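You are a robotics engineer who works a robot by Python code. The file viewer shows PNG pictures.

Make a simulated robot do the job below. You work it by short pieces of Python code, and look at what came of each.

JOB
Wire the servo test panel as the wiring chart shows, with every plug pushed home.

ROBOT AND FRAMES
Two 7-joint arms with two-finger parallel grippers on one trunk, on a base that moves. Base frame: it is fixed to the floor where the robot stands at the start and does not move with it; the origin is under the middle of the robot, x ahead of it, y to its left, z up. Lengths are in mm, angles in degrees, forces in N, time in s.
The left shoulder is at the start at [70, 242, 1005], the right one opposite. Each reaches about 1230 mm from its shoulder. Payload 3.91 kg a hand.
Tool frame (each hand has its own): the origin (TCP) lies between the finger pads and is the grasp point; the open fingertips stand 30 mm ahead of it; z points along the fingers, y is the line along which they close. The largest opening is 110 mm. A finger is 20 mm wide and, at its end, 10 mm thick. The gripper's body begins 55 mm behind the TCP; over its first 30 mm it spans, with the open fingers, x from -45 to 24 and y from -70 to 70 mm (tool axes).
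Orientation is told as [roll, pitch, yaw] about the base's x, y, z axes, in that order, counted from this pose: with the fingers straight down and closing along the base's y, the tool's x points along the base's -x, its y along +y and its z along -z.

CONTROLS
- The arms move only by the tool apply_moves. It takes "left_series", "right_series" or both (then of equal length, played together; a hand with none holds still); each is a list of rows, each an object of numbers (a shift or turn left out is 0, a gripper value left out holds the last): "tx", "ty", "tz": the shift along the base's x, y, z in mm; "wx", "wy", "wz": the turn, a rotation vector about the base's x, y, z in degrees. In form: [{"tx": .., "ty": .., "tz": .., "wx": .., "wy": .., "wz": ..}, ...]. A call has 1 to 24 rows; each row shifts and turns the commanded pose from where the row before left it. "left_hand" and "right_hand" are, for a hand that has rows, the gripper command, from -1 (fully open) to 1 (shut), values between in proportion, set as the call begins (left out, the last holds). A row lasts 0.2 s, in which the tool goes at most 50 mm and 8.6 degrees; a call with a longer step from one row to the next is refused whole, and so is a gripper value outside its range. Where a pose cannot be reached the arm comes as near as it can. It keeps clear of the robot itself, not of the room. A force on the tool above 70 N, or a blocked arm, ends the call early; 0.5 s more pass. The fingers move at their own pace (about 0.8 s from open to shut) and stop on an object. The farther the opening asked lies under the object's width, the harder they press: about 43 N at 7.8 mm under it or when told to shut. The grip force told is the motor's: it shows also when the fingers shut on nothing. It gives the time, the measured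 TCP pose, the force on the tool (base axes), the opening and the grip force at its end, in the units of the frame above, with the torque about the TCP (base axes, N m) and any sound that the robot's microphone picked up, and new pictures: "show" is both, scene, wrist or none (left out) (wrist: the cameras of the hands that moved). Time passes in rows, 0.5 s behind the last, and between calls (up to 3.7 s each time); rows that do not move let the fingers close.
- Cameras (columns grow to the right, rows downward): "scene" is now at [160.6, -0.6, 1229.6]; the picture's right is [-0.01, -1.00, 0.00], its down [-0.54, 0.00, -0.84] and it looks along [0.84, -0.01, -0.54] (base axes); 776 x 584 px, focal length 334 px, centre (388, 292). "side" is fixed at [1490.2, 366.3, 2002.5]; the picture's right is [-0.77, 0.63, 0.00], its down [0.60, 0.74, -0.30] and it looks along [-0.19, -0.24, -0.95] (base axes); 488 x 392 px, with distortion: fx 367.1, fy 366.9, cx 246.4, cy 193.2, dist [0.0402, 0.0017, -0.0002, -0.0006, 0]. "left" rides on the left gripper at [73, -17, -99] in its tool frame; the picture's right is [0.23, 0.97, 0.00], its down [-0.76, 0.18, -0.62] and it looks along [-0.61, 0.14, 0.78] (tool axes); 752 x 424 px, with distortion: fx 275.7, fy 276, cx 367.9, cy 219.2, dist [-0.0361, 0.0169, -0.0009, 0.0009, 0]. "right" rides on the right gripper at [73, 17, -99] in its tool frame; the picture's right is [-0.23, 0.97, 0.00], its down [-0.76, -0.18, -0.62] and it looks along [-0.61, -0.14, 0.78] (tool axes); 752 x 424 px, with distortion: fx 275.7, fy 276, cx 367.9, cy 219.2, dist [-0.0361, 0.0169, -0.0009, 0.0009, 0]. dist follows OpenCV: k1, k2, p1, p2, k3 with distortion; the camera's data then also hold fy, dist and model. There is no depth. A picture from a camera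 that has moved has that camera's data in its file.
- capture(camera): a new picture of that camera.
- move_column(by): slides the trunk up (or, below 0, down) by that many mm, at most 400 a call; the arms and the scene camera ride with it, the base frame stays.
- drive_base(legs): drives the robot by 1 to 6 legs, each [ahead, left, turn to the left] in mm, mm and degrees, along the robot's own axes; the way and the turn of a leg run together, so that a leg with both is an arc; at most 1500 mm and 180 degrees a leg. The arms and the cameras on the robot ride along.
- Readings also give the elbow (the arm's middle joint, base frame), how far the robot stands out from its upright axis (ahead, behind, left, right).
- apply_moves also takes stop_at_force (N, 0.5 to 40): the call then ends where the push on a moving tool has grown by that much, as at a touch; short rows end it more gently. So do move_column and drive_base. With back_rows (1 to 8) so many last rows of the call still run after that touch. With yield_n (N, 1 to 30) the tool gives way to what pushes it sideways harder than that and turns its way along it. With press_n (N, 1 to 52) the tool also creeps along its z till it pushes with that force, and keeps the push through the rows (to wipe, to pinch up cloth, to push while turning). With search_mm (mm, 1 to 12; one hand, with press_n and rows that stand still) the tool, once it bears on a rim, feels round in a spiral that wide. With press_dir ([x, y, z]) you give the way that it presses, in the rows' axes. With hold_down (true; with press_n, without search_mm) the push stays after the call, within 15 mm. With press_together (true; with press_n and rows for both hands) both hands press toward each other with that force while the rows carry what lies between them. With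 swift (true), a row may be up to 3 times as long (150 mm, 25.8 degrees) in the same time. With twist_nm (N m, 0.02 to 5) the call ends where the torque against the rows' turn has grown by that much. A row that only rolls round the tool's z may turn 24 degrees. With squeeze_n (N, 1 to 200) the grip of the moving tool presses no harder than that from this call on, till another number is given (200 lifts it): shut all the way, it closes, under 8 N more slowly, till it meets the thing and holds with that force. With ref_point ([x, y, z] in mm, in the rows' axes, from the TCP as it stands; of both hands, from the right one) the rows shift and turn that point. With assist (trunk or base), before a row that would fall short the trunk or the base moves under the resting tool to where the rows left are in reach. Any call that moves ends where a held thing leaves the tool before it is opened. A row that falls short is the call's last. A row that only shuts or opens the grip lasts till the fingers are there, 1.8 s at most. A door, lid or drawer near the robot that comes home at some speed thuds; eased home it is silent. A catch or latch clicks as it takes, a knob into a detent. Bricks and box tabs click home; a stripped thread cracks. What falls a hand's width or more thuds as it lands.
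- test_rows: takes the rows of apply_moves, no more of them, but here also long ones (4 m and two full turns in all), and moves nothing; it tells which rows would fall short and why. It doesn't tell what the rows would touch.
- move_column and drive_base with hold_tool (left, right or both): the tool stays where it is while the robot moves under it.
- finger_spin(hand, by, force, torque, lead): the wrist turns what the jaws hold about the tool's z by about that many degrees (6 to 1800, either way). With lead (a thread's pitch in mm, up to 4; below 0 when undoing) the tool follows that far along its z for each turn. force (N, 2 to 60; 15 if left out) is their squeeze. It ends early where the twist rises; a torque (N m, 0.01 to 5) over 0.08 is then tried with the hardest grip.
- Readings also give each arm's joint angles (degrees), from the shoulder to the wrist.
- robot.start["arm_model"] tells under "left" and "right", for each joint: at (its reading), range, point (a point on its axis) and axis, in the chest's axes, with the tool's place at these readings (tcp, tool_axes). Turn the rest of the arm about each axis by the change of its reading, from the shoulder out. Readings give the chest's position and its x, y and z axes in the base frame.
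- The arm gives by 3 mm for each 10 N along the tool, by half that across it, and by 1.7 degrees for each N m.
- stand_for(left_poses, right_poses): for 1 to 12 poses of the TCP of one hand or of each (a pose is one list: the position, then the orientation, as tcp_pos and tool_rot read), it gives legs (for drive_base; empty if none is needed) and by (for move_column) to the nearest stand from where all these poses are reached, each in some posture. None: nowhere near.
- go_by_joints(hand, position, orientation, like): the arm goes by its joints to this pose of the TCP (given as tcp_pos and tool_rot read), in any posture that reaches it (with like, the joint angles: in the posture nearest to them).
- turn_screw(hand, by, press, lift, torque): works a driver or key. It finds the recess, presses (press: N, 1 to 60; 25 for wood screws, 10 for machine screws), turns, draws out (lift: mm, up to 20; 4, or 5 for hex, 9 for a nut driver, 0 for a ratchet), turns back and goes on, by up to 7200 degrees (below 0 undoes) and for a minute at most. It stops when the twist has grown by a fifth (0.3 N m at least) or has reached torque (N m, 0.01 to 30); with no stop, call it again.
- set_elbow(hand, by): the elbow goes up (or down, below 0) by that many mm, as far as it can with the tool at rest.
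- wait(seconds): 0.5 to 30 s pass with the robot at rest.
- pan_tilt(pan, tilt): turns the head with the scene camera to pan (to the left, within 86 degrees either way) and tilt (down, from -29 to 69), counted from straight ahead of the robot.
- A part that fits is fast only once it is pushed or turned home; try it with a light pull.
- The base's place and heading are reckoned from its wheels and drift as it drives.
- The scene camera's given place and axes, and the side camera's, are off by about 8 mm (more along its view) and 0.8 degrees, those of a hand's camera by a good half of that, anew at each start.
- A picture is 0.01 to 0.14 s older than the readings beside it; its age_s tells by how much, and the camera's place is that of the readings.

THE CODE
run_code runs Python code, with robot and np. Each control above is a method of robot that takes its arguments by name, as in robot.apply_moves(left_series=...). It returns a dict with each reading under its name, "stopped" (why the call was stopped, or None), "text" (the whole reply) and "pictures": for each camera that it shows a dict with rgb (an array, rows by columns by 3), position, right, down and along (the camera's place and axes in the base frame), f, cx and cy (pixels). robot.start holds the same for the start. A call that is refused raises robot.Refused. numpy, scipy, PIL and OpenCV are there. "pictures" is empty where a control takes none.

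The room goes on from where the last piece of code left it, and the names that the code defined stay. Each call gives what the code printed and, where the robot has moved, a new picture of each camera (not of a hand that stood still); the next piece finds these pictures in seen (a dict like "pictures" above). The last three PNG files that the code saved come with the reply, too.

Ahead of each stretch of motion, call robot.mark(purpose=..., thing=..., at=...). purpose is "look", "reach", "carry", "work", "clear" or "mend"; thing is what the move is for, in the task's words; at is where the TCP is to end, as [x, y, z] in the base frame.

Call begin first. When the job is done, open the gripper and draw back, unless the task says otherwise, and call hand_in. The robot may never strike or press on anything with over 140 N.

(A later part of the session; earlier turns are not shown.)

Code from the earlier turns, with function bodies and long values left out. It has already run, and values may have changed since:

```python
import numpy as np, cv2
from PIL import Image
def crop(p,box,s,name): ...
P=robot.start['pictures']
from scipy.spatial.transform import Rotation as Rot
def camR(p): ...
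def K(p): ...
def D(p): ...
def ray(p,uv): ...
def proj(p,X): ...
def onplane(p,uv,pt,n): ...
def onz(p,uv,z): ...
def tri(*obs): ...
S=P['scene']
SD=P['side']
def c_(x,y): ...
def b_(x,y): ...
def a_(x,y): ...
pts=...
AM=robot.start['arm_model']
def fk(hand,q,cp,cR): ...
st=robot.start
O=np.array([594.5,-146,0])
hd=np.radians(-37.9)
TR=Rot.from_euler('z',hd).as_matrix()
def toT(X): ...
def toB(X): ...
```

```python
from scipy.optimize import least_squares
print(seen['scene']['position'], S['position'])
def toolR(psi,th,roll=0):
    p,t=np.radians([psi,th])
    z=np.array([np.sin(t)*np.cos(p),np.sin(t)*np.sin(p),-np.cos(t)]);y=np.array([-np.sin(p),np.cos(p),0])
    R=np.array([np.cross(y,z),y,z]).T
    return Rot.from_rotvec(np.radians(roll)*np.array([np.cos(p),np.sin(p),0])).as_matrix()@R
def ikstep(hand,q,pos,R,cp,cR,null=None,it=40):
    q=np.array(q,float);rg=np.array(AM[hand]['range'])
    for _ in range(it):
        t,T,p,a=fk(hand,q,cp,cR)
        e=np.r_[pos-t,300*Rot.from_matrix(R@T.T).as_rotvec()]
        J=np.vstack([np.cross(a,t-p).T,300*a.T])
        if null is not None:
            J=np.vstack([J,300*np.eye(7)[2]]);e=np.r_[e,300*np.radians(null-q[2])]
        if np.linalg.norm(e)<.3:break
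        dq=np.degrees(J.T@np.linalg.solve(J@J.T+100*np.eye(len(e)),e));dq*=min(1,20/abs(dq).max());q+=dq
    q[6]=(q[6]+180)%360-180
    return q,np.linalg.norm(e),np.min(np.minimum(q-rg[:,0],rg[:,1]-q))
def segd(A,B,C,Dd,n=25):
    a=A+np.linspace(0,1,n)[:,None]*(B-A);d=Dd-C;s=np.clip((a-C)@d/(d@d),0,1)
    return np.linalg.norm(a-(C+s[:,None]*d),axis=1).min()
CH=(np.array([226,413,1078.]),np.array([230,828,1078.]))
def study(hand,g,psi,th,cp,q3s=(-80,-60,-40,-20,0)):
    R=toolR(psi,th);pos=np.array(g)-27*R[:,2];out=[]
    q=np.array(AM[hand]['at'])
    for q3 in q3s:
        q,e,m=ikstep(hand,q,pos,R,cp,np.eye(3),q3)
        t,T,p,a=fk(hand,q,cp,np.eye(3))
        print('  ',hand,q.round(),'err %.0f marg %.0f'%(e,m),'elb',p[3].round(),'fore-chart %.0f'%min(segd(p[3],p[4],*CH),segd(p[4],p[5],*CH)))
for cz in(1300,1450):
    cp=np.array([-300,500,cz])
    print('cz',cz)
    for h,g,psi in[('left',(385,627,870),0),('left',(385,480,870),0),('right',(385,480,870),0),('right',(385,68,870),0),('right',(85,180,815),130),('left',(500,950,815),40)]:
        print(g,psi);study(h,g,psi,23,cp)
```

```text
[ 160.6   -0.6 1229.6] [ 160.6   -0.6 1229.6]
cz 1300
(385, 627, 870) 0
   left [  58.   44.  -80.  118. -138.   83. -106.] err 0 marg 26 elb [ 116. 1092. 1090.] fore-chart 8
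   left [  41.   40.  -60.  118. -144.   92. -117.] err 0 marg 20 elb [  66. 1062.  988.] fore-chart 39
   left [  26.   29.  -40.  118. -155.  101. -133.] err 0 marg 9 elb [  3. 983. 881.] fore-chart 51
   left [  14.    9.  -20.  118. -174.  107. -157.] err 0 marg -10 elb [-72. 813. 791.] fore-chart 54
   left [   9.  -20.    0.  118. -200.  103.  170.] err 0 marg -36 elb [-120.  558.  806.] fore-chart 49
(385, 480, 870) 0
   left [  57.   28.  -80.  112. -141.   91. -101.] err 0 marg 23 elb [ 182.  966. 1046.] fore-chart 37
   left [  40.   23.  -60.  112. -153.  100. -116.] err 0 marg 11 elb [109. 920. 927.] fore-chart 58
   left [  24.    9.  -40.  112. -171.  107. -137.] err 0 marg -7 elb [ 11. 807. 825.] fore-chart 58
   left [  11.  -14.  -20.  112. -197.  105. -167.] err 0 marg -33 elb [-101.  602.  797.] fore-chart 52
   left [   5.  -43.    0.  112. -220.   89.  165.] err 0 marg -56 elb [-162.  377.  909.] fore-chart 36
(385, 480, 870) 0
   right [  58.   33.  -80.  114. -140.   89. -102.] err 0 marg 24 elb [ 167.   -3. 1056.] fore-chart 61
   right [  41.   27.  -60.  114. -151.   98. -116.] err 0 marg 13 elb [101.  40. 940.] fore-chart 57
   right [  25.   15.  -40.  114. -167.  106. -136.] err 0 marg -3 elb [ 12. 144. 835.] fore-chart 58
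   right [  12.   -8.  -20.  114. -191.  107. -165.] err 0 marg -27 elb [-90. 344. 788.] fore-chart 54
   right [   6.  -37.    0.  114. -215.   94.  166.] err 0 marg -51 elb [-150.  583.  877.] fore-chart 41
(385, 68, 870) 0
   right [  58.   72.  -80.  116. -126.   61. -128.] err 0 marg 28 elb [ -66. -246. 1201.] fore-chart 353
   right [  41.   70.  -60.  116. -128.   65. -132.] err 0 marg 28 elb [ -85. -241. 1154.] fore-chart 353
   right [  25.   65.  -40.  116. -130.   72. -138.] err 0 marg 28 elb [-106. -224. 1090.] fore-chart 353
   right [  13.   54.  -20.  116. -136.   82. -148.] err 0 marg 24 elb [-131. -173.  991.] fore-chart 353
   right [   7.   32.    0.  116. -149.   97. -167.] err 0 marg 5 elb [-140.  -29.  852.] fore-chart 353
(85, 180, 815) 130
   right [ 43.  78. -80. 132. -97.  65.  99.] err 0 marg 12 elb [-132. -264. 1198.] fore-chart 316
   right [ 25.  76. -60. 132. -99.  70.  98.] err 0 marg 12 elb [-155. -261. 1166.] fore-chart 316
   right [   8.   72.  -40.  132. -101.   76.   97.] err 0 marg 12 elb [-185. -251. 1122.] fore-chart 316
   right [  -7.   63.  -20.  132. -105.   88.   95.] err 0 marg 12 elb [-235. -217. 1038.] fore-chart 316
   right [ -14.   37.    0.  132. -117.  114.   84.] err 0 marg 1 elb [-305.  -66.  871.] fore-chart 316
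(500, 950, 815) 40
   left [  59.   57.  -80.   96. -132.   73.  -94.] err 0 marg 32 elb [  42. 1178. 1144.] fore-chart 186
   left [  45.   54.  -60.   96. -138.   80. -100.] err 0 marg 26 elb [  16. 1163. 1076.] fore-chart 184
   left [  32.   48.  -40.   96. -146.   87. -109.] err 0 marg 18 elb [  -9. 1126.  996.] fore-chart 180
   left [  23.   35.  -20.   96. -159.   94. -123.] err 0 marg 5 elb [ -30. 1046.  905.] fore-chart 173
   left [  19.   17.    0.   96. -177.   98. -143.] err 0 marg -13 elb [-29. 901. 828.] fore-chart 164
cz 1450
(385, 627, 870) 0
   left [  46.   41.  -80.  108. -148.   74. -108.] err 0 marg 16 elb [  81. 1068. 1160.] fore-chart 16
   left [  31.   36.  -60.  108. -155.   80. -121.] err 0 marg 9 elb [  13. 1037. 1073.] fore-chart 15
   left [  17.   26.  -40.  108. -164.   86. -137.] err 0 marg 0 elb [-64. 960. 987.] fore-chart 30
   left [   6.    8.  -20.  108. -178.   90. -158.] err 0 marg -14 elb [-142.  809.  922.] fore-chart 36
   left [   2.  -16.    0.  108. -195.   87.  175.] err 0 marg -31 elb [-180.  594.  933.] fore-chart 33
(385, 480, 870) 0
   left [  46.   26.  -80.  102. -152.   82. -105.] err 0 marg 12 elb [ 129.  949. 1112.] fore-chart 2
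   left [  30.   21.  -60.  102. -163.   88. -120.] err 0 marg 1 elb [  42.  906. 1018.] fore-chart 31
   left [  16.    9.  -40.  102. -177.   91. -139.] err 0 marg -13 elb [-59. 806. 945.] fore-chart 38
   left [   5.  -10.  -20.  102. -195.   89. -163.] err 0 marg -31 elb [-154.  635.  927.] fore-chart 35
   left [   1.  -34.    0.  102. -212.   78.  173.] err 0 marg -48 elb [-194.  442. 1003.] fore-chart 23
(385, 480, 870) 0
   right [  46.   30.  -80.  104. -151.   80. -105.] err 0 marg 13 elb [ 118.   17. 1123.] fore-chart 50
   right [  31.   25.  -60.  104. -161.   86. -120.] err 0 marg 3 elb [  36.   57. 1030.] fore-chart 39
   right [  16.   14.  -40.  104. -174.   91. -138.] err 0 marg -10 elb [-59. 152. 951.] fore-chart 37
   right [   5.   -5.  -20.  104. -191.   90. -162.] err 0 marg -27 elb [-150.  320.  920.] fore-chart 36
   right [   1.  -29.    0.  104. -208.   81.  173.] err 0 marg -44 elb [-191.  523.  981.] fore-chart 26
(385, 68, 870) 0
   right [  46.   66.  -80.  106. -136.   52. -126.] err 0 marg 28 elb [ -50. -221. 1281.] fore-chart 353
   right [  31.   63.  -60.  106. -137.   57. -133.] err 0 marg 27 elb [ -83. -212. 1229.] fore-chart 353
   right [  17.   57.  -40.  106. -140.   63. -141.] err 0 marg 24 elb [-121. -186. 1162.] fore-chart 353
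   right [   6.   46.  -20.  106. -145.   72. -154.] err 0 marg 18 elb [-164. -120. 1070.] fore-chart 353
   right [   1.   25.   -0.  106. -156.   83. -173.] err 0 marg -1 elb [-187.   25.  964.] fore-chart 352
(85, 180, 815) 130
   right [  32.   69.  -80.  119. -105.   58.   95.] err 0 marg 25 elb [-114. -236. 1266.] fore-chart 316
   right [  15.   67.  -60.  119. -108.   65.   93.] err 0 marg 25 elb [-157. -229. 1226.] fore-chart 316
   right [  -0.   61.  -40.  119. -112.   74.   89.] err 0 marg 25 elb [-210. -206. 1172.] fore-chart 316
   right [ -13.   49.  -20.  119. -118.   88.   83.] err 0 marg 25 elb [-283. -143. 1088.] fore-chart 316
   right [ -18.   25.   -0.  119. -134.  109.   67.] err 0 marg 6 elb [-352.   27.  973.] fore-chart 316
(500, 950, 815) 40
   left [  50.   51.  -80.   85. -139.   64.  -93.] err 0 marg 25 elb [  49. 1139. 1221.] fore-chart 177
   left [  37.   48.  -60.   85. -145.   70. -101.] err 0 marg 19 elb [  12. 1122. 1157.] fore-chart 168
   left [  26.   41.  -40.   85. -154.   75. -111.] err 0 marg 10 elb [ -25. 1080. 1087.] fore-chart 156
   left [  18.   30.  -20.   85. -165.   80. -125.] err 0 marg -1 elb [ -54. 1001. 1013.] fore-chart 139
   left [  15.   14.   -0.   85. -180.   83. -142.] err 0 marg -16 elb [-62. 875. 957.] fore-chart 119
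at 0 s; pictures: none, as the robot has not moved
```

```python
for cz,cu in((1250,-300),(1400,-300),(1400,-200),(1490,-200)):
    cp=np.array([cu,500,cz])
    print('cz',cz,cu)
    for h,g,psi in[('left',(385,627,870),0),('left',(385,480,870),0),('right',(385,480,870),0),('right',(385,362,870),0)]:
        print(g,psi);study(h,g,psi,20,cp,(-80,-100,-120,-135))
```

```text
cz 1250 -300
(385, 627, 870) 0
   left [  63.   44.  -80.  119. -130.   86. -106.] err 0 marg 25 elb [ 132. 1095. 1075.] fore-chart 21
   left [  80.   44. -100.  119. -124.   75.  -99.] err 0 marg 25 elb [ 165. 1095. 1178.] fore-chart 50
   left [  97.   40. -120.  119. -120.   63.  -91.] err 0 marg 25 elb [ 194. 1064. 1288.] fore-chart 75
   left [ 108.   33. -135.  119. -117.   52.  -83.] err 0 marg 12 elb [ 213. 1011. 1379.] fore-chart 80
(385, 480, 870) 0
   left [  63.   28.  -80.  113. -133.   93. -100.] err 0 marg 22 elb [ 203.  968. 1036.] fore-chart 47
   left [  80.   28. -100.  113. -123.   80.  -90.] err 0 marg 31 elb [ 246.  967. 1168.] fore-chart 77
   left [  98.   23. -120.  113. -116.   64.  -80.] err 0 marg 27 elb [ 269.  921. 1307.] fore-chart 84
   left [ 110.   14. -135.  113. -111.   49.  -73.] err 0 marg 12 elb [ 267.  844. 1415.] fore-chart 84
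(385, 480, 870) 0
   right [  63.   33.  -80.  115. -132.   91. -101.] err 0 marg 24 elb [ 187.   -4. 1045.] fore-chart 72
   right [  80.   33. -100.  115. -124.   79.  -92.] err 0 marg 29 elb [ 228.   -4. 1169.] fore-chart 78
   right [  97.   27. -120.  115. -117.   64.  -83.] err 0 marg 27 elb [ 253.   38. 1302.] fore-chart 84
   right [ 110.   19. -135.  115. -113.   50.  -75.] err 0 marg 12 elb [ 258.  109. 1406.] fore-chart 84
(385, 362, 870) 0
   right [  63.   46.  -80.  120. -129.   85. -107.] err 0 marg 24 elb [ 126. -103. 1078.] fore-chart 99
   right [  80.   46. -100.  120. -124.   75.  -99.] err 0 marg 24 elb [ 158. -103. 1179.] fore-chart 99
   right [  97.   41. -120.  120. -120.   63.  -91.] err 0 marg 24 elb [ 187.  -74. 1286.] fore-chart 99
   right [ 108.   34. -135.  120. -118.   52.  -84.] err 0 marg 12 elb [ 207.  -23. 1376.] fore-chart 99
cz 1400 -300
(385, 627, 870) 0
   left [  51.   42.  -80.  111. -141.   78. -109.] err 0 marg 23 elb [  98. 1075. 1139.] fore-chart 15
   left [  67.   42. -100.  111. -136.   69.  -99.] err 0 marg 28 elb [ 152. 1075. 1231.] fore-chart 58
   left [  82.   37. -120.  111. -133.   59.  -88.] err 0 marg 27 elb [ 204. 1045. 1328.] fore-chart 78
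   left [  93.   30. -135.  111. -131.   50.  -78.] err 0 marg 12 elb [ 241.  992. 1409.] fore-chart 82
(385, 480, 870) 0
   left [  50.   27.  -80.  105. -145.   85. -104.] err 0 marg 19 elb [ 152.  954. 1093.] fore-chart 6
   left [  67.   27. -100.  105. -136.   75.  -92.] err 0 marg 28 elb [ 218.  954. 1205.] fore-chart 72
   left [  83.   22. -120.  105. -128.   63.  -80.] err 0 marg 27 elb [ 270.  911. 1326.] fore-chart 84
   left [  94.   13. -135.  105. -124.   51.  -69.] err 0 marg 12 elb [ 293.  840. 1421.] fore-chart 84
(385, 480, 870) 0
   right [  51.   31.  -80.  107. -144.   84. -105.] err 0 marg 20 elb [ 139.   10. 1103.] fore-chart 62
   right [  67.   31. -100.  107. -136.   74.  -93.] err 0 marg 28 elb [ 203.   10. 1210.] fore-chart 75
   right [  83.   26. -120.  107. -130.   62.  -82.] err 0 marg 27 elb [ 255.   51. 1326.] fore-chart 84
   right [  94.   18. -135.  107. -126.   51.  -71.] err 0 marg 12 elb [ 283.  117. 1418.] fore-chart 84
(385, 362, 870) 0
   right [  51.   43.  -80.  111. -141.   77. -109.] err 0 marg 23 elb [  93.  -83. 1142.] fore-chart 99
   right [  67.   43. -100.  111. -136.   69.  -99.] err 0 marg 28 elb [ 146.  -83. 1233.] fore-chart 99
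   right [  82.   38. -120.  111. -133.   59.  -89.] err 0 marg 27 elb [ 198.  -54. 1329.] fore-chart 99
   right [  93.   32. -135.  111. -131.   50.  -79.] err 0 marg 12 elb [ 235.   -3. 1408.] fore-chart 99
cz 1400 -200
(385, 627, 870) 0
   left [  45.   45.  -80.  122. -147.   82. -103.] err 0 marg 17 elb [ 154. 1100. 1120.] fore-chart 27
   left [  62.   45. -100.  122. -143.   75.  -92.] err 0 marg 21 elb [ 218. 1100. 1208.] fore-chart 69
   left [  79.   41. -120.  122. -141.   66.  -80.] err 0 marg 22 elb [ 281. 1070. 1305.] fore-chart 83
   left [  91.   33. -135.  122. -140.   58.  -69.] err 0 marg 12 elb [ 327. 1017. 1387.] fore-chart 83
(385, 480, 870) 0
   left [  44.   29.  -80.  116. -151.   92.  -99.] err 0 marg 13 elb [ 212.  971. 1058.] fore-chart 40
   left [  62.   29. -100.  116. -142.   82.  -85.] err 0 marg 22 elb [ 295.  971. 1173.] fore-chart 84
   left [  80.   23. -120.  116. -135.   70.  -71.] err 0 marg 27 elb [ 361.  923. 1301.] fore-chart 84
   left [  93.   14. -135.  116. -132.   58.  -58.] err 0 marg 12 elb [ 393.  843. 1409.] fore-chart 84
(385, 480, 870) 0
   right [  45.   33.  -80.  118. -150.   89. -100.] err 0 marg 14 elb [ 199.   -8. 1072.] fore-chart 73
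   right [  62.   33. -100.  118. -143.   81.  -87.] err 0 marg 21 elb [ 278.   -8. 1180.] fore-chart 84
   right [  80.   28. -120.  118. -137.   69.  -73.] err 0 marg 26 elb [ 344.   35. 1300.] fore-chart 84
   right [  92.   19. -135.  118. -134.   58.  -61.] err 0 marg 12 elb [ 381.  108. 1402.] fore-chart 84
(385, 362, 870) 0
   right [  45.   46.  -80.  122. -147.   82. -104.] err 0 marg 17 elb [ 149. -109. 1126.] fore-chart 99
   right [  62.   46. -100.  122. -143.   74.  -93.] err 0 marg 21 elb [ 212. -109. 1212.] fore-chart 99
   right [  79.   42. -120.  122. -141.   66.  -81.] err 0 marg 22 elb [ 273.  -80. 1305.] fore-chart 99
   right [  91.   35. -135.  122. -140.   58.  -70.] err 0 marg 12 elb [ 320.  -29. 1386.] fore-chart 99
cz 1490 -200
(385, 627, 870) 0
   left [  38.   43.  -80.  115. -154.   76. -105.] err 0 marg 10 elb [ 130. 1084. 1168.] fore-chart 29
   left [  55.   43. -100.  115. -150.   70.  -93.] err 0 marg 14 elb [ 203. 1084. 1247.] fore-chart 70
   left [  71.   38. -120.  115. -147.   63.  -80.] err 0 marg 17 elb [ 275. 1054. 1333.] fore-chart 82
   left [  82.   31. -135.  115. -146.   56.  -68.] err 0 marg 12 elb [ 329. 1001. 1406.] fore-chart 83
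(385, 480, 870) 0
   left [  38.   28.  -80.  109. -157.   85. -102.] err 0 marg 7 elb [ 175.  961. 1108.] fore-chart 3
   left [  55.   28. -100.  109. -149.   77.  -87.] err 0 marg 15 elb [ 266.  961. 1206.] fore-chart 82
   left [  72.   22. -120.  109. -142.   67.  -72.] err 0 marg 22 elb [ 343.  916. 1318.] fore-chart 84
   left [  84.   13. -135.  109. -138.   58.  -59.] err 0 marg 12 elb [ 387.  842. 1411.] fore-chart 84
(385, 480, 870) 0
   right [  38.   32.  -80.  111. -156.   83. -102.] err 0 marg 8 elb [ 165.    3. 1122.] fore-chart 66
   right [  55.   32. -100.  111. -149.   76.  -89.] err 0 marg 15 elb [ 251.    3. 1215.] fore-chart 81
   right [  72.   27. -120.  111. -143.   67.  -74.] err 0 marg 21 elb [ 328.   45. 1320.] fore-chart 84
   right [  83.   18. -135.  111. -141.   58.  -61.] err 0 marg 12 elb [ 376.  113. 1408.] fore-chart 84
(385, 362, 870) 0
   right [  38.   44.  -80.  115. -153.   76. -105.] err 0 marg 11 elb [ 125.  -92. 1173.] fore-chart 99
   right [  55.   44. -100.  115. -150.   69.  -93.] err 0 marg 14 elb [ 197.  -92. 1251.] fore-chart 99
   right [  71.   40. -120.  115. -147.   62.  -81.] err 0 marg 17 elb [ 268.  -63. 1335.] fore-chart 99
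   right [  82.   33. -135.  115. -147.   56.  -69.] err 0 marg 12 elb [ 323.  -12. 1406.] fore-chart 99
at 0 s; pictures: none, as the robot has not moved
```

```python
import pickle
LOG=[];PICS=[]
cur={k:v for k,v in robot.start.items() if k not in('pictures','arm_model')}
def upd(r,quiet=False):
    global cur
    cur.update({k:v for k,v in r.items() if k!='pictures'});LOG.append({k:v for k,v in r.items() if k!='pictures'})
    if r.get('stopped'): print('STOPPED:',r['stopped'])
    if not quiet: print(r['text'])
    return r
R0=np.diag([-1.,1,-1])
def rot2R(e): return Rot.from_euler('xyz',e,degrees=True).as_matrix()@R0
def R2rot(R): return Rot.from_matrix(R@R0.T).as_euler('xyz',degrees=True)
def pose(h,r=None):
    r=r or cur; return np.array(r[h+'_tcp_pos'],float),rot2R(r[h+'_tool_rot'])
def snap(*cams):
    out=[]
    for c in cams:
        r=robot.capture(camera=c);p=dict(r['pictures'][c]);p['cam']=c;p['id']=len(PICS)
        cur.update({k:v for k,v in r.items() if k not in('pictures','text','stopped')});p['st']=dict(cur)
        PICS.append(p);out.append(p)
    return out if len(out)>1 else out[0]
for c in('scene','side','left','right'):
    p=dict(P[c]);p['cam']=c;p['id']=len(PICS);p['st']=dict(cur);PICS.append(p)
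r=robot.capture(camera='left');print(r['text'],r.keys())
robot.mark(purpose='reach',thing='the cables and the servo test panel',at=[702,-238,1415])
upd(robot.move_column(by=375))
a=snap('scene','left','right');print([p['id'] for p in a])
```

```text
taken dict_keys(['stopped', 'text', 'taken', 'pictures'])
t: 5.0
left_tcp_pos: [789.1, 292.2, 1383.2]
left_tool_rot: [-0.1, 0.1, 0.0]
left_ft_force: [-0.9, 0.6, 0.7]
left_ft_torque: [0.02, 0.01, 0.0]
left_width: 110.3
left_finger_force: 0.0
left_joint angles: [85.4, 47.2, -60.9, 98.8, -89.7, 115.7, -129.3]
left_elbow: [461.1, 614.1, 1364.6]
right_tcp_pos: [700.7, -237.4, 1414.5]
right_tool_rot: [0.0, 0.3, 0.0]
right_ft_force: [1.2, 0.7, 0.3]
right_ft_torque: [0.01, 0.01, -0.01]
right_width: 110.1
right_finger_force: 0.1
right_joint angles: [89.3, 48.1, -62.2, 109.9, -80.9, 115.6, -116.3]
right_elbow: [456.8, -623.3, 1390.3]
trunk travel left (down, up): [-825.0, 115.0]
robot x, y, heading: [-3.7, -2.4, 0.1]
stands out: [856.0, 270.0, 715.0, 718.0]
chest position: [14.2, 0.7, 1375.4]
chest axes: [[0.9999, 0.0, -0.0103], [0.0, 1.0, -0.0002], [0.0103, 0.0002, 0.9999]]
head pan, tilt: [-0.4, 32.0]
[4, 5, 6]
at 5 s; pictures: scene, right, left, side
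```

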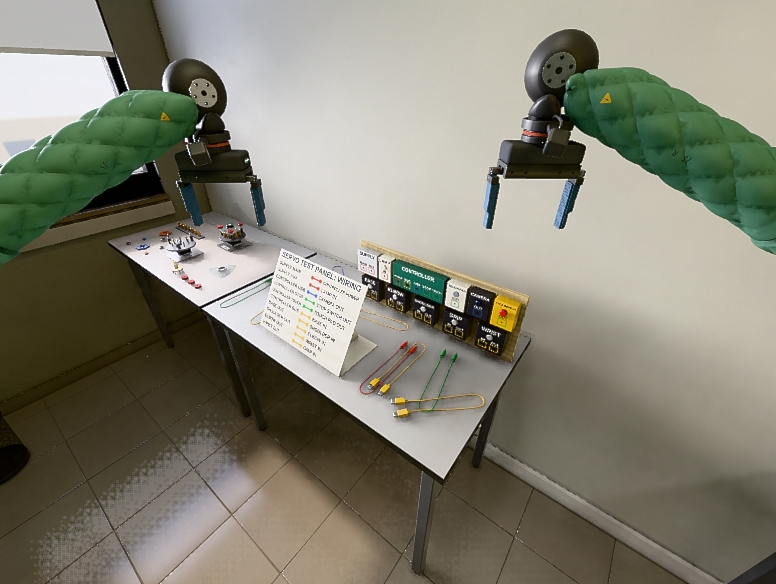

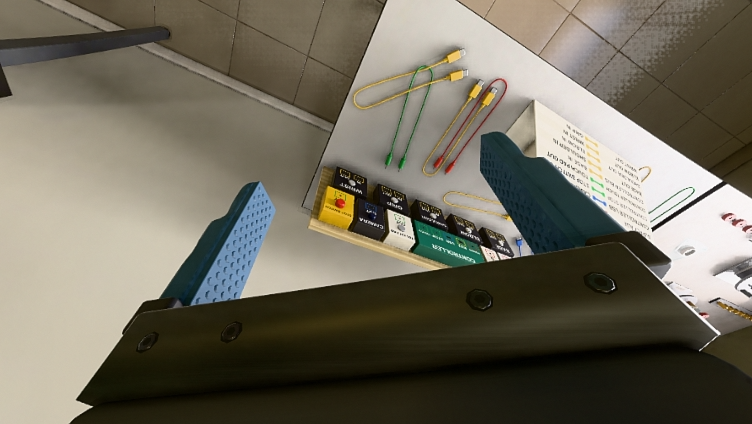

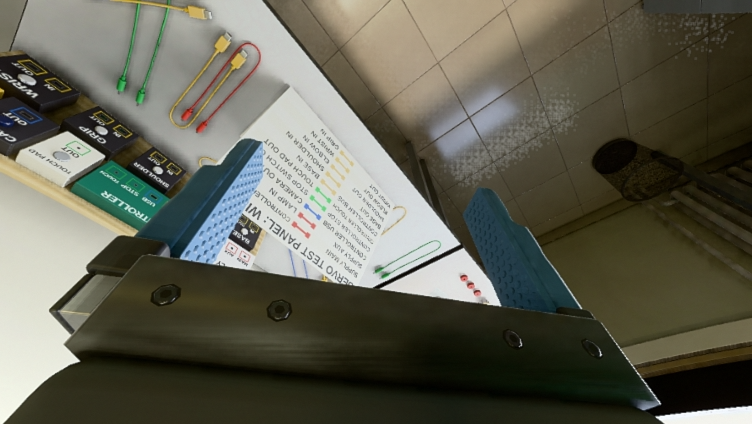

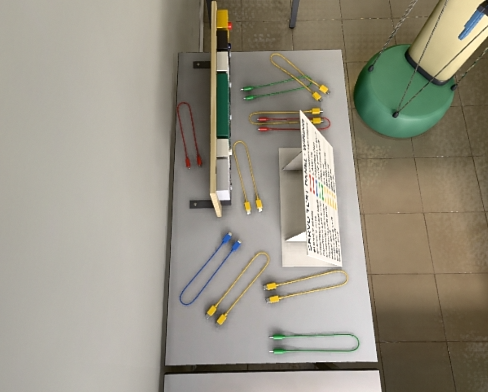

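```python
s1=PICS[4];sd=snap('side')
for uv in[(500,462),(600,508),(700,555)]: print('skirting',toT(onz(s1,uv,0)))
for z in (0,200,300,400): print(z,onz(sd,(396,111),z),onz(sd,(388,57),z))
print(proj(sd,[[0,0,0],[0,0,300],[0,0,800],[100,0,800],[200,0,800],[270,0,100]]))
crop(sd,(330,0,488,160),6,'a.png')
im=Image.fromarray(PICS[5]['rgb']).crop((230,80,420,290)).rotate(180);im.resize((1140,1260),Image.LANCZOS).save('b.png')
im=Image.fromarray(PICS[5]['rgb']).crop((0,0,260,260)).rotate(180);im.resize((1170,1170),Image.LANCZOS).save('c.png')
```

```text
skirting [657.5 -16.7   0. ]
skirting [ 723.5 -448.9    0. ]
skirting [ 772.6 -797.4    0. ]
0 [42.3 39.9  0. ] [-199.9 -266.1    0. ]
200 [186.9  72.5 200. ] [ -31.1 -203.   200. ]
300 [259.2  88.8 300. ] [  53.3 -171.4  300. ]
400 [331.5 105.1 400. ] [ 137.7 -139.8  400. ]
[[396.1 102.7]
 [418.2  72.3]
 [475.1  -5.5]
 [457.9   7.7]
 [440.3  21.1]
 [369.8 119.6]]
at 5 s; pictures: a.png, b.png, c.png
```

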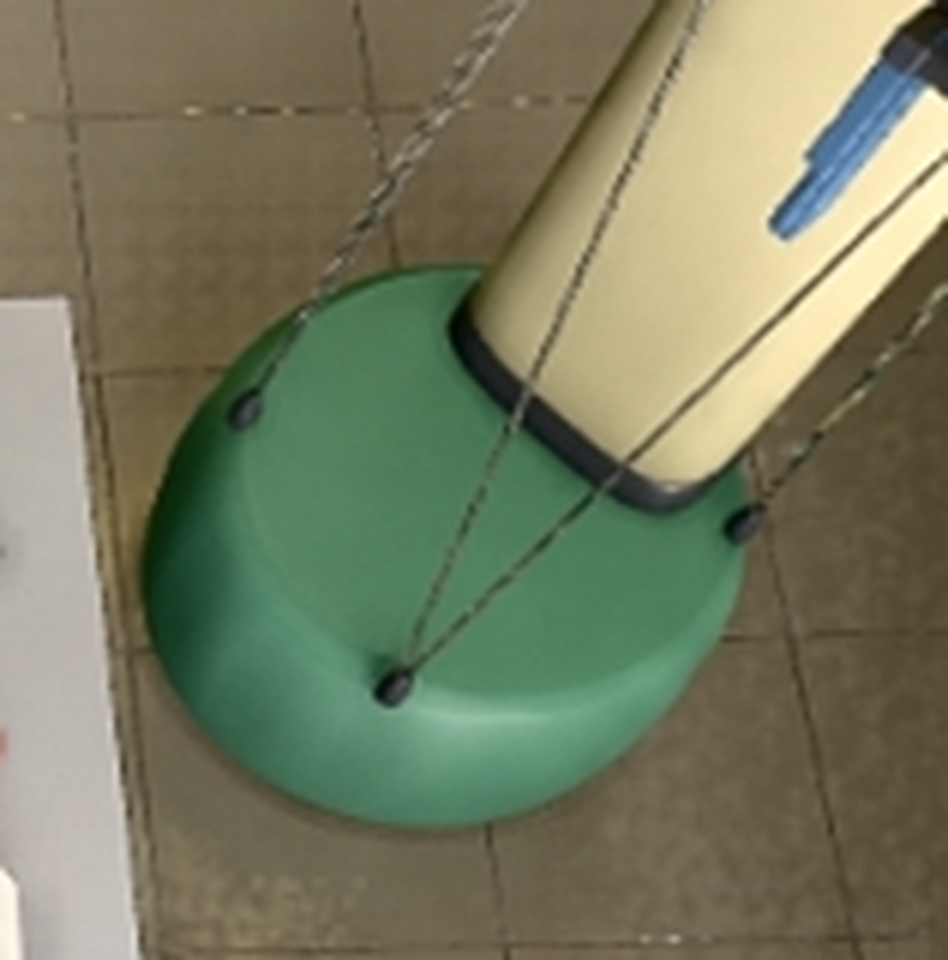

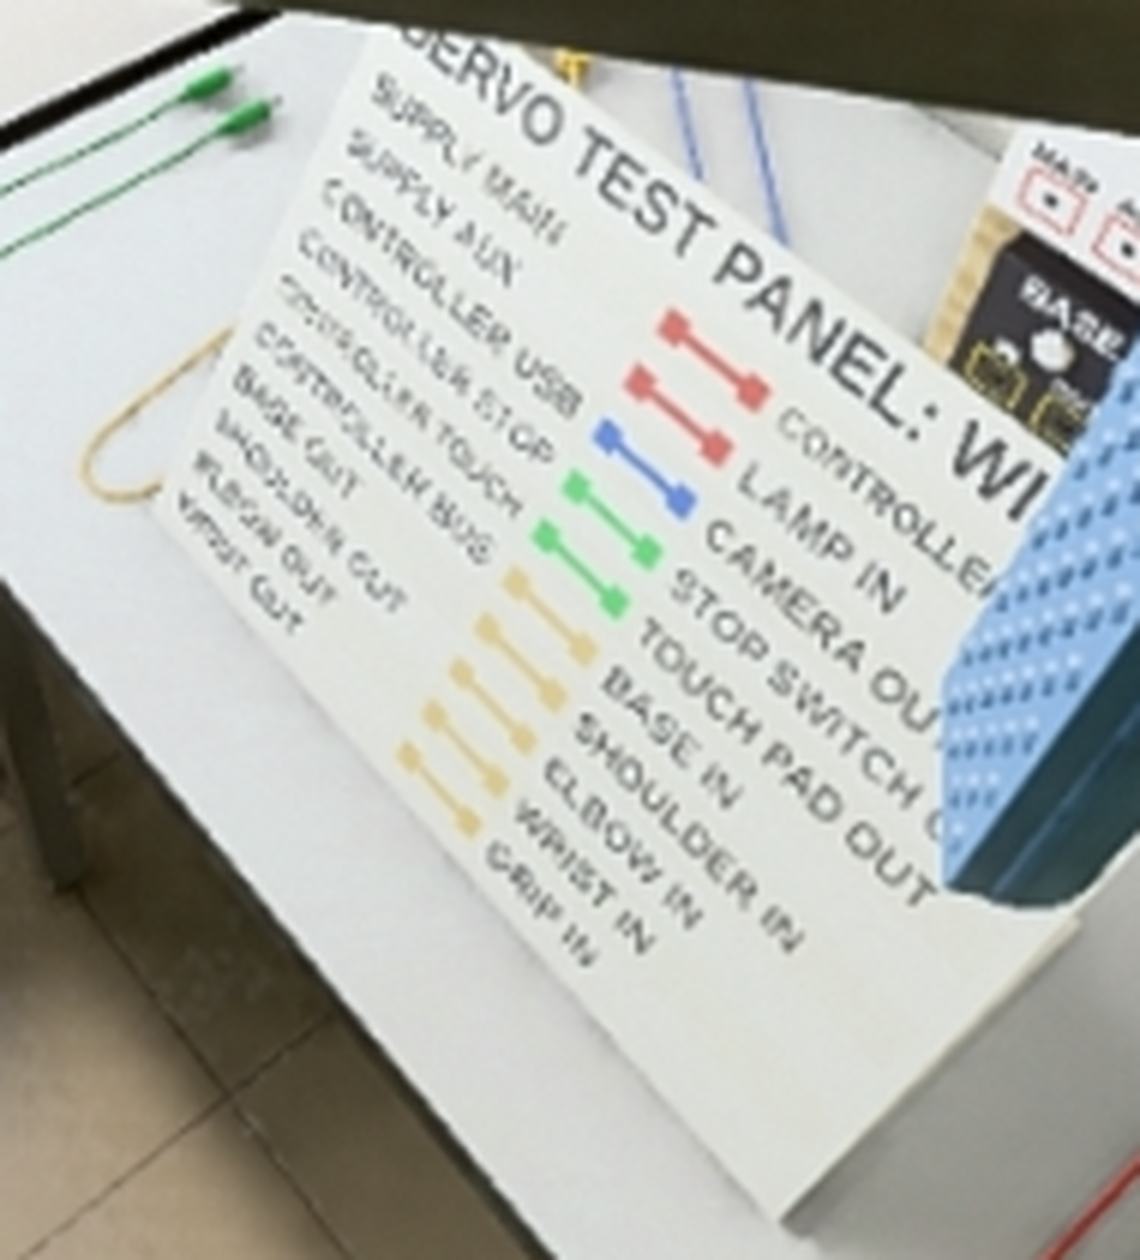

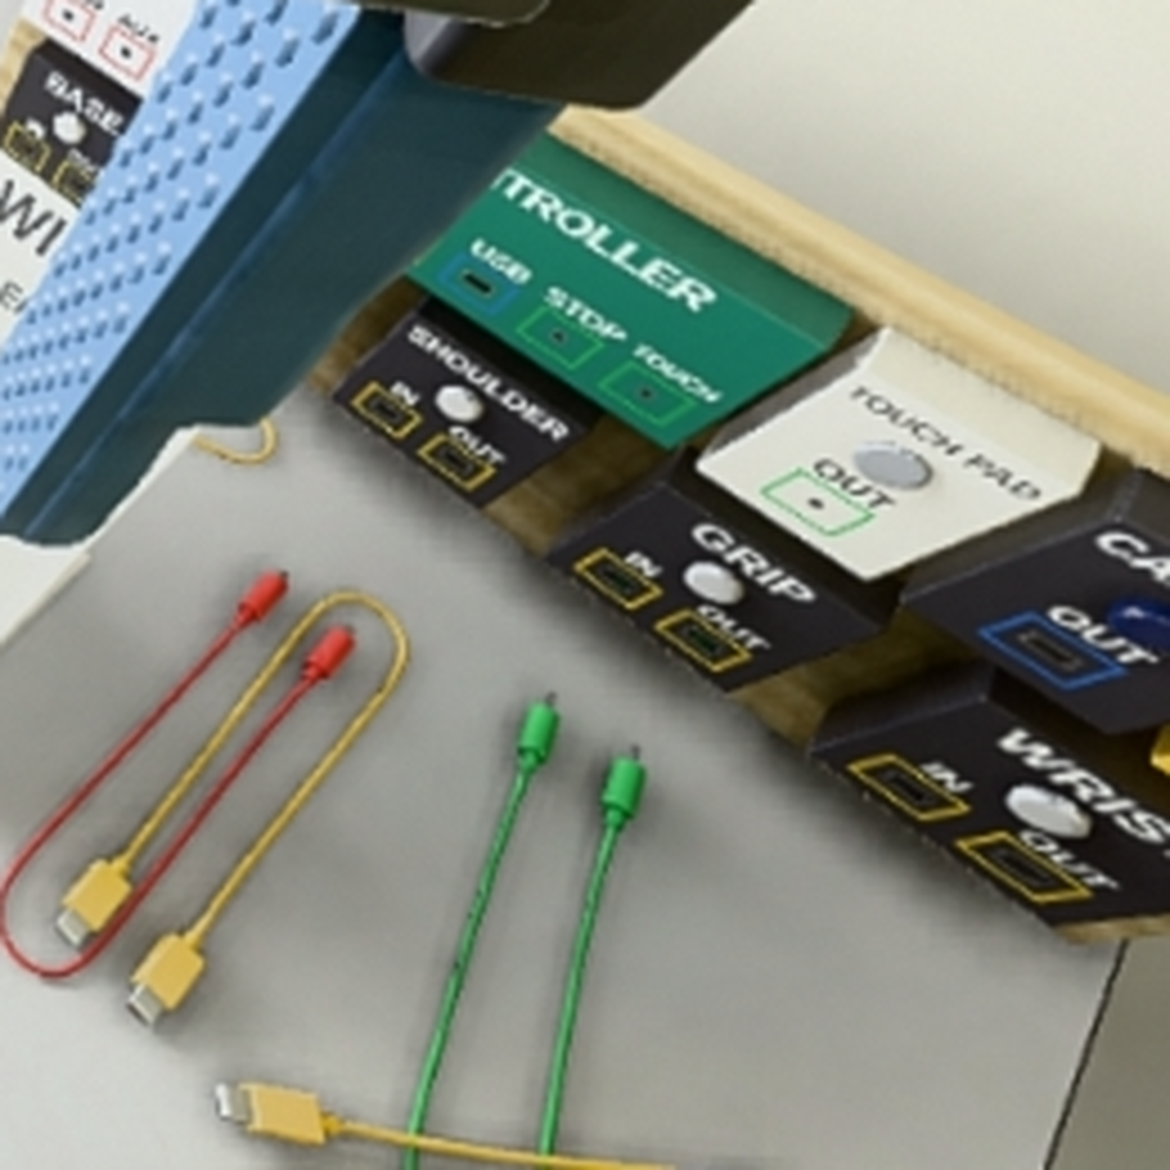

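```python
from scipy.ndimage import gaussian_filter1d
GZ=27.
def par(h,r=None):
    p,R=pose(h,r);Rt=TR.T@R;g=toT(p)+GZ*Rt[:,2]
    psi,roll,mth=Rot.from_matrix(Rt@R0.T).as_euler('ZXY',degrees=True)
    psi=(psi+70)%360-70 if h=='left' else (psi+290)%360-290
    return np.r_[g,psi,-mth,roll]
def par2pose(x):
    Rt=toolR(x[3],x[4],x[5]);return toB(np.array(x[:3])-GZ*Rt[:,2]),TR@Rt
def path(x0,wps,v=40,w=8,smooth=12,n=None):
    X=np.array([x0]+[list(a)+[0]*(6-len(a)) for a in wps],float)
    d=np.maximum(np.linalg.norm(np.diff(X[:,:3],axis=0),axis=1)/v,np.linalg.norm(np.diff(X[:,3:],axis=0),axis=1)/w)+1e-6
    s=np.r_[0,np.cumsum(d)];L=s[-1];ss=np.linspace(0,L,600)
    Y=np.array([np.interp(ss,s,X[:,i]) for i in range(6)]).T
    if smooth and len(X)>2:
        sg=min(smooth/v/L*600,60);k=int(4*sg)+2
        Z=np.vstack([2*Y[0]-Y[k:0:-1],Y,2*Y[-1]-Y[-2:-k-2:-1]]);Y=gaussian_filter1d(Z,sg,axis=0)[k:-k]
    if n is None: n=max(2,int(np.ceil(L+(1.0 if L>1.5 else .5))))
    wt=np.ones(n)
    if n>=3: wt[0]=wt[-1]=.5
    f=np.cumsum(wt)/wt.sum()*L
    return np.array([np.interp(f,ss,Y[:,i]) for i in range(6)]).T
def rows_from(h,Y):
    p,R=pose(h);out=[]
    for x in Y:
        p1,R1=par2pose(x);d=p1-p;w=Rot.from_matrix(R1@R.T).as_rotvec(degrees=True)
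        out.append(dict(tx=d[0],ty=d[1],tz=d[2],wx=w[0],wy=w[1],wz=w[2]));p,R=p1,R1
    return [{k:round(float(v),3) for k,v in r.items()} for r in out]
def grip(w): return float(np.clip(1-2*w/110.,-1,1))
def status(*hs):
    for h in hs:
        print(h,'t%.0f'%cur['t'],'G',par(h),'F',np.array(cur[h+'_ft_force'])@TR,'w',cur[h+'_width'],cur[h+'_finger_force'],'q',np.round(cur[h+'_joint angles']),'elb',toT(cur[h+'_elbow']).round())
def extra(r):
    for l in r['text'].split('\n'):
        k=l.split(':')[0]
        if not(k.startswith(('left_','right_')) or k in('t','trunk travel left (down, up)','robot x, y, heading','stands out','chest position','chest axes','head pan, tilt')): print('  >>',l)
def move(left=None,right=None,lw=None,rw=None,v=40,w=8,smooth=12,test=False,quiet=False,**kw):
    W={h:x for h,x in(('left',left),('right',right)) if x is not None}
    n=max(len(path(par(h),x,v,w,smooth)) for h,x in W.items())
    RS={h:rows_from(h,path(par(h),x,v,w,smooth,n)) for h,x in W.items()}
    if test:
        m=int(np.ceil(n/24));out={}
        for h,x in W.items(): out[h+'_series']=rows_from(h,path(par(h),x,v,w,smooth,min(n,24)))
        print(n,robot.test_rows(**out)['text']);return
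    k=int(np.ceil(n/24));sz=int(np.ceil(n/k))
    for i in range(0,n,sz):
        a={h+'_series':RS[h][i:i+sz] for h in W}
        if i==0:
            if lw is not None:a['left_hand']=grip(lw)
            if rw is not None:a['right_hand']=grip(rw)
        r=upd(robot.apply_moves(**a,**kw),True);extra(r)
        if r['stopped']:break
    if not quiet: status(*W)
    return r
status('left','right')
robot.mark(purpose='reach',thing='the cables and the servo test panel',at=[480,-290,1290])
L=toT(np.array([540,370,1290-27]));Rr=toT(np.array([480,-290,1290-27]))
move(left=[(*L,37.9,0)],right=[(*Rr,37.9,0)],lw=36,rw=36)
print(cur['stands out'],cur['chest position'])
```

```text
left t5 G [-115.6  465.3 1356.2   37.9   -0.1   -0.1] F [-1.1 -0.1  0.7] w 110.3 0.0 q [  85.   47.  -61.   99.  -90.  116. -129.] elb [-572.  518. 1365.]
right t5 G [ 139.8   -7.  1387.5   37.9   -0.3    0. ] F [0.5 1.3 0.3] w 110.1 0.1 q [  89.   48.  -62.  110.  -81.  116. -116.] elb [ 185. -461. 1390.]
  >> left joints allow a turn about the tool's z of: [50.0, -290.0]
  >> right joints allow a turn about the tool's z of: [280.0, -60.0]
left t8 G [-362.4  372.8 1265.1   37.9   -0.     0.2] F [0.3 0.5 0.4] w 35.8 0.1 q [  96.   76.  -81.  132.  -79.  100. -123.] elb [-841.  489. 1389.]
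right t8 G [  -2.2 -184.6 1263.5   37.9    0.2    0.2] F [-0.6  0.1 -0.9] w 36.6 0.0 q [  94.   71.  -76.  141.  -76.  100. -109.] elb [ 114. -666. 1387.]
[598.0, 270.0, 845.0, 824.0] [8.5, 1.7, 1366.2]
at 8 s; pictures: scene, right, left, side
```

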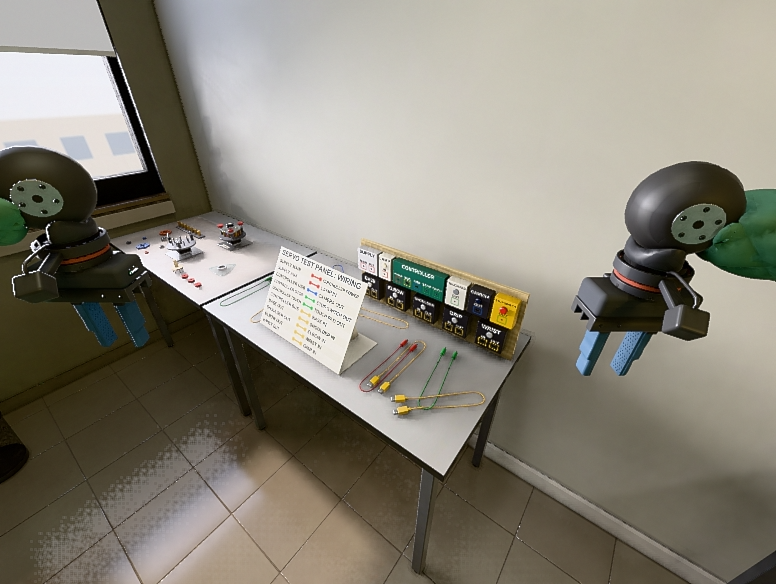

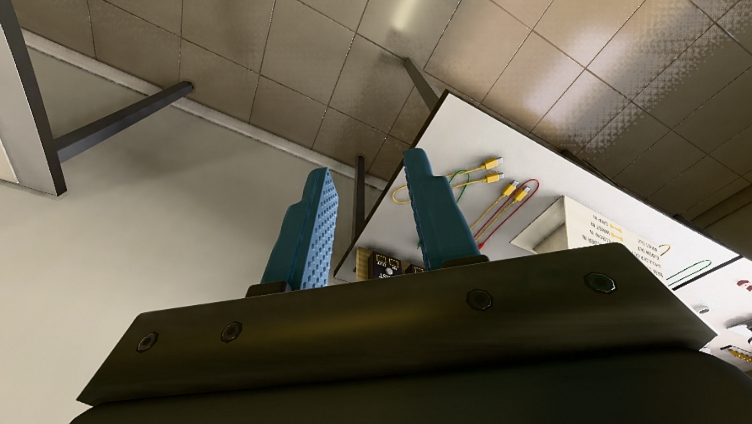

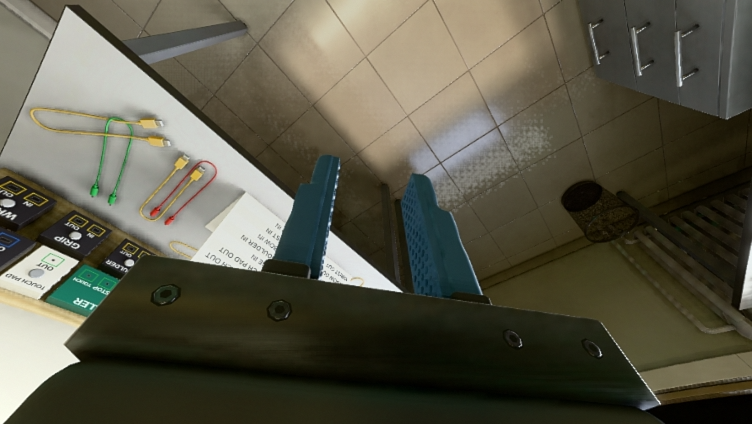

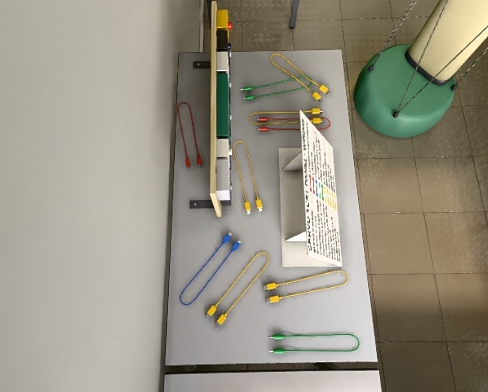

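```python
a=snap('scene','left','right');print([p['id'] for p in a])
cab=onz(a[1],(594,80),0);print(cab,onz(a[1],(578,0),0),onz(a[1],(730,120),750),onz(a[1],(730,120),900))
tgt=toB([-240,490,0]);t=np.radians(-37.9)
leg=Rot.from_euler('z',-t/2).apply(tgt-np.array([-3.7,-2.4,0]))/np.sinc(t/2/np.pi);print(tgt,leg)
```

```text
[8, 9, 10]
[ 500.8 1452.9    0. ] [ 266.9 1176.     0. ] [ 486.6 1229.6  750. ] [ 481.3 1024.2  900. ]
[706.1 388.1   0. ] [554.6 610.9   0. ]
at 8 s; pictures: none, as the robot has not moved
```

```python
robot.mark(purpose='reach',thing='the cables and the servo test panel',at=list(toB([240,200,1290]).round()))
r=upd(robot.drive_base(legs=[[554.6,610.9,-38.0]]))
a=snap('scene','left','right','side');print([p['id'] for p in a]);status('left','right')
```

```text
t: 13.1
left_tcp_pos: [1356.4, 346.2, 1293.9]
left_tool_rot: [0.2, 0.1, -38.5]
left_ft_force: [1.1, -0.3, 0.2]
left_ft_torque: [-0.01, 0.02, -0.01]
left_width: 35.8
left_finger_force: 0.0
left_joint angles: [96.4, 76.5, -80.8, 132.3, -78.9, 100.3, -123.1]
left_elbow: [1361.4, 842.5, 1390.5]
right_tcp_pos: [899.1, -134.2, 1291.6]
right_tool_rot: [0.1, -0.4, -38.6]
right_ft_force: [-0.8, -0.7, 0.7]
right_ft_torque: [0.01, 0.0, 0.03]
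right_width: 36.6
right_finger_force: 0.1
right_joint angles: [93.8, 71.3, -76.0, 141.1, -75.9, 99.6, -108.9]
right_elbow: [459.1, -362.3, 1390.3]
trunk travel left (down, up): [-812.0, 128.0]
robot x, y, heading: [706.4, 389.3, -38.3]
stands out: [596.0, 270.0, 844.0, 824.0]
chest position: [713.1, 388.0, 1366.8]
chest axes: [[0.7817, -0.6236, -0.0057], [0.6236, 0.7817, -0.0001], [0.0045, -0.0035, 1.0]]
head pan, tilt: [-0.4, 32.0]
[11, 12, 13, 14]
left t13 G [ 298.8  856.5 1266.9   -0.6   -0.1    0.2] F [1.1 0.4 0.2] w 35.8 0.0 q [  96.   76.  -81.  132.  -79.  100. -123.] elb [  -2. 1251. 1390.]
right t13 G [ 233.3  196.5 1264.6   -0.7    0.4    0.1] F [-0.2 -1.   0.7] w 36.6 0.1 q [  94.   71.  -76.  141.  -76.  100. -109.] elb [  26. -254. 1390.]
at 13 s; pictures: scene, right, left, side
```

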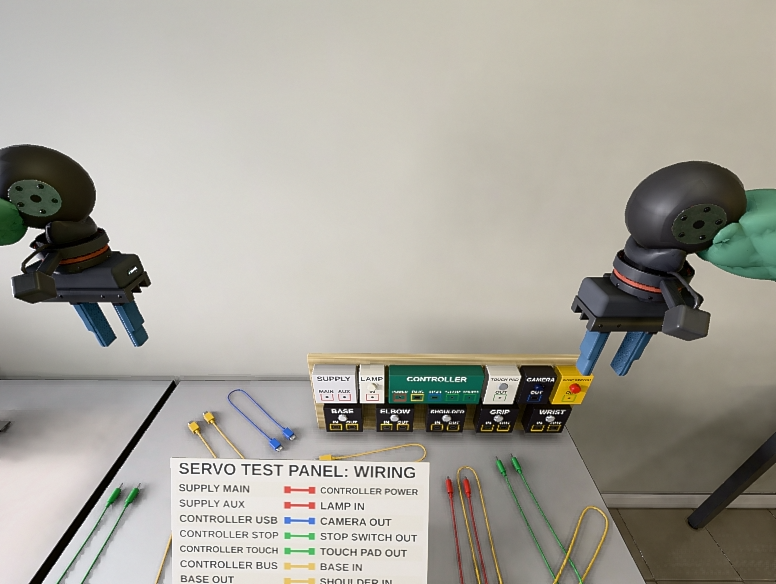

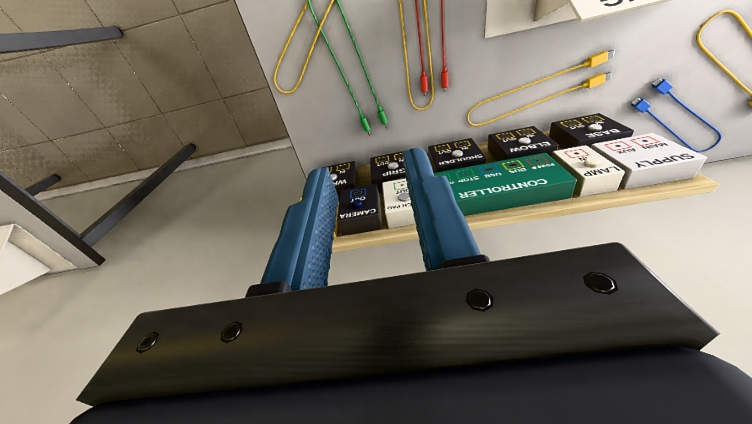

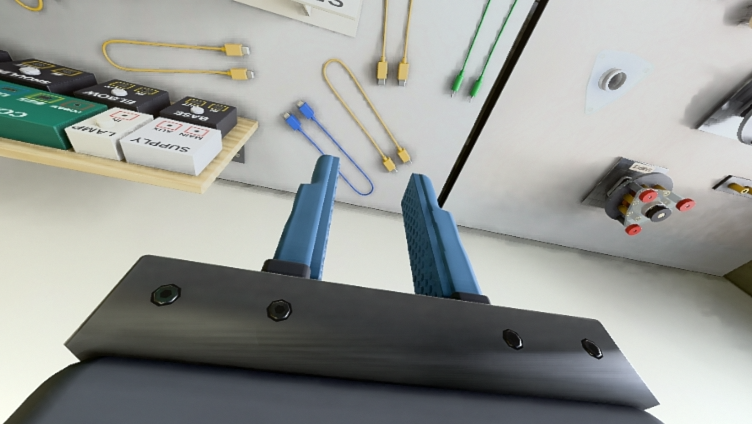

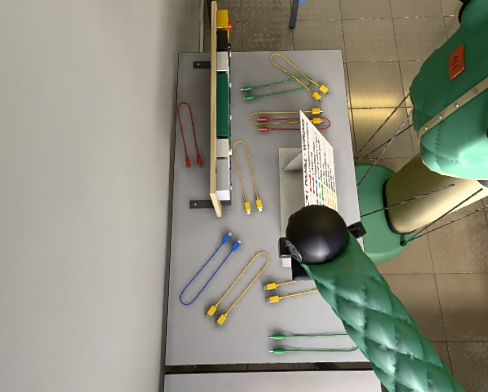

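```python
robot.mark(purpose='look',thing='the panel and the cables',at=cur['right_tcp_pos'])
upd(robot.pan_tilt(pan=0,tilt=62),True)
s=snap('scene');print(s['id'],toT(s['position']),s['along']@TR)
def show(p,box,sc,name,flip=False,marks=None,grid=10,gain=None):
    x0,y0,x1,y1=[int(round(b)) for b in box];a=p['rgb']
    if gain: a=(255*(a/255.)**gain).astype(np.uint8)
    im=Image.fromarray(a).crop((x0,y0,x1,y1)).resize((int((x1-x0)*sc),int((y1-y0)*sc)),Image.BICUBIC)
    a=np.array(im)
    def px(uv):
        x=(uv[0]-x0+.5)*sc-.5;y=(uv[1]-y0+.5)*sc-.5
        if flip:x=a.shape[1]-1-x;y=a.shape[0]-1-y
        return int(round(x)),int(round(y))
    if flip:a=np.ascontiguousarray(a[::-1,::-1])
    for m in (marks or []):
        pts_,col=m[0],m[1];pts_=np.atleast_2d(pts_)
        if len(m)>2:
            for i in range(len(pts_)-1): cv2.line(a,px(pts_[i]),px(pts_[i+1]),col,1,cv2.LINE_AA)
        else:
            for q in pts_: cv2.drawMarker(a,px(q),col,cv2.MARKER_CROSS,9,1)
    Image.fromarray(a).save(name)
    VIEW[name]=(x0,y0,sc,flip,a.shape[1],a.shape[0],p)
    return a
VIEW={}
def vp(name,x,y):
    x0,y0,sc,flip,W,H,p=VIEW[name]
    if flip:x=W-1-x;y=H-1-y
    return (x0+(x+.5)/sc-.5,y0+(y+.5)/sc-.5)
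show(s,(300,150,590,290),5,'a.png')
show(PICS[13],(310,30,730,250),3.5,'b.png',True)
show(PICS[12],(0,20,330,200),4.5,'c.png',True);
```

```text
15 [-113.9  492.  1547.3] [ 0.5 -0.  -0.9]
at 14 s; pictures: scene, side, a.png, b.png, c.png
```

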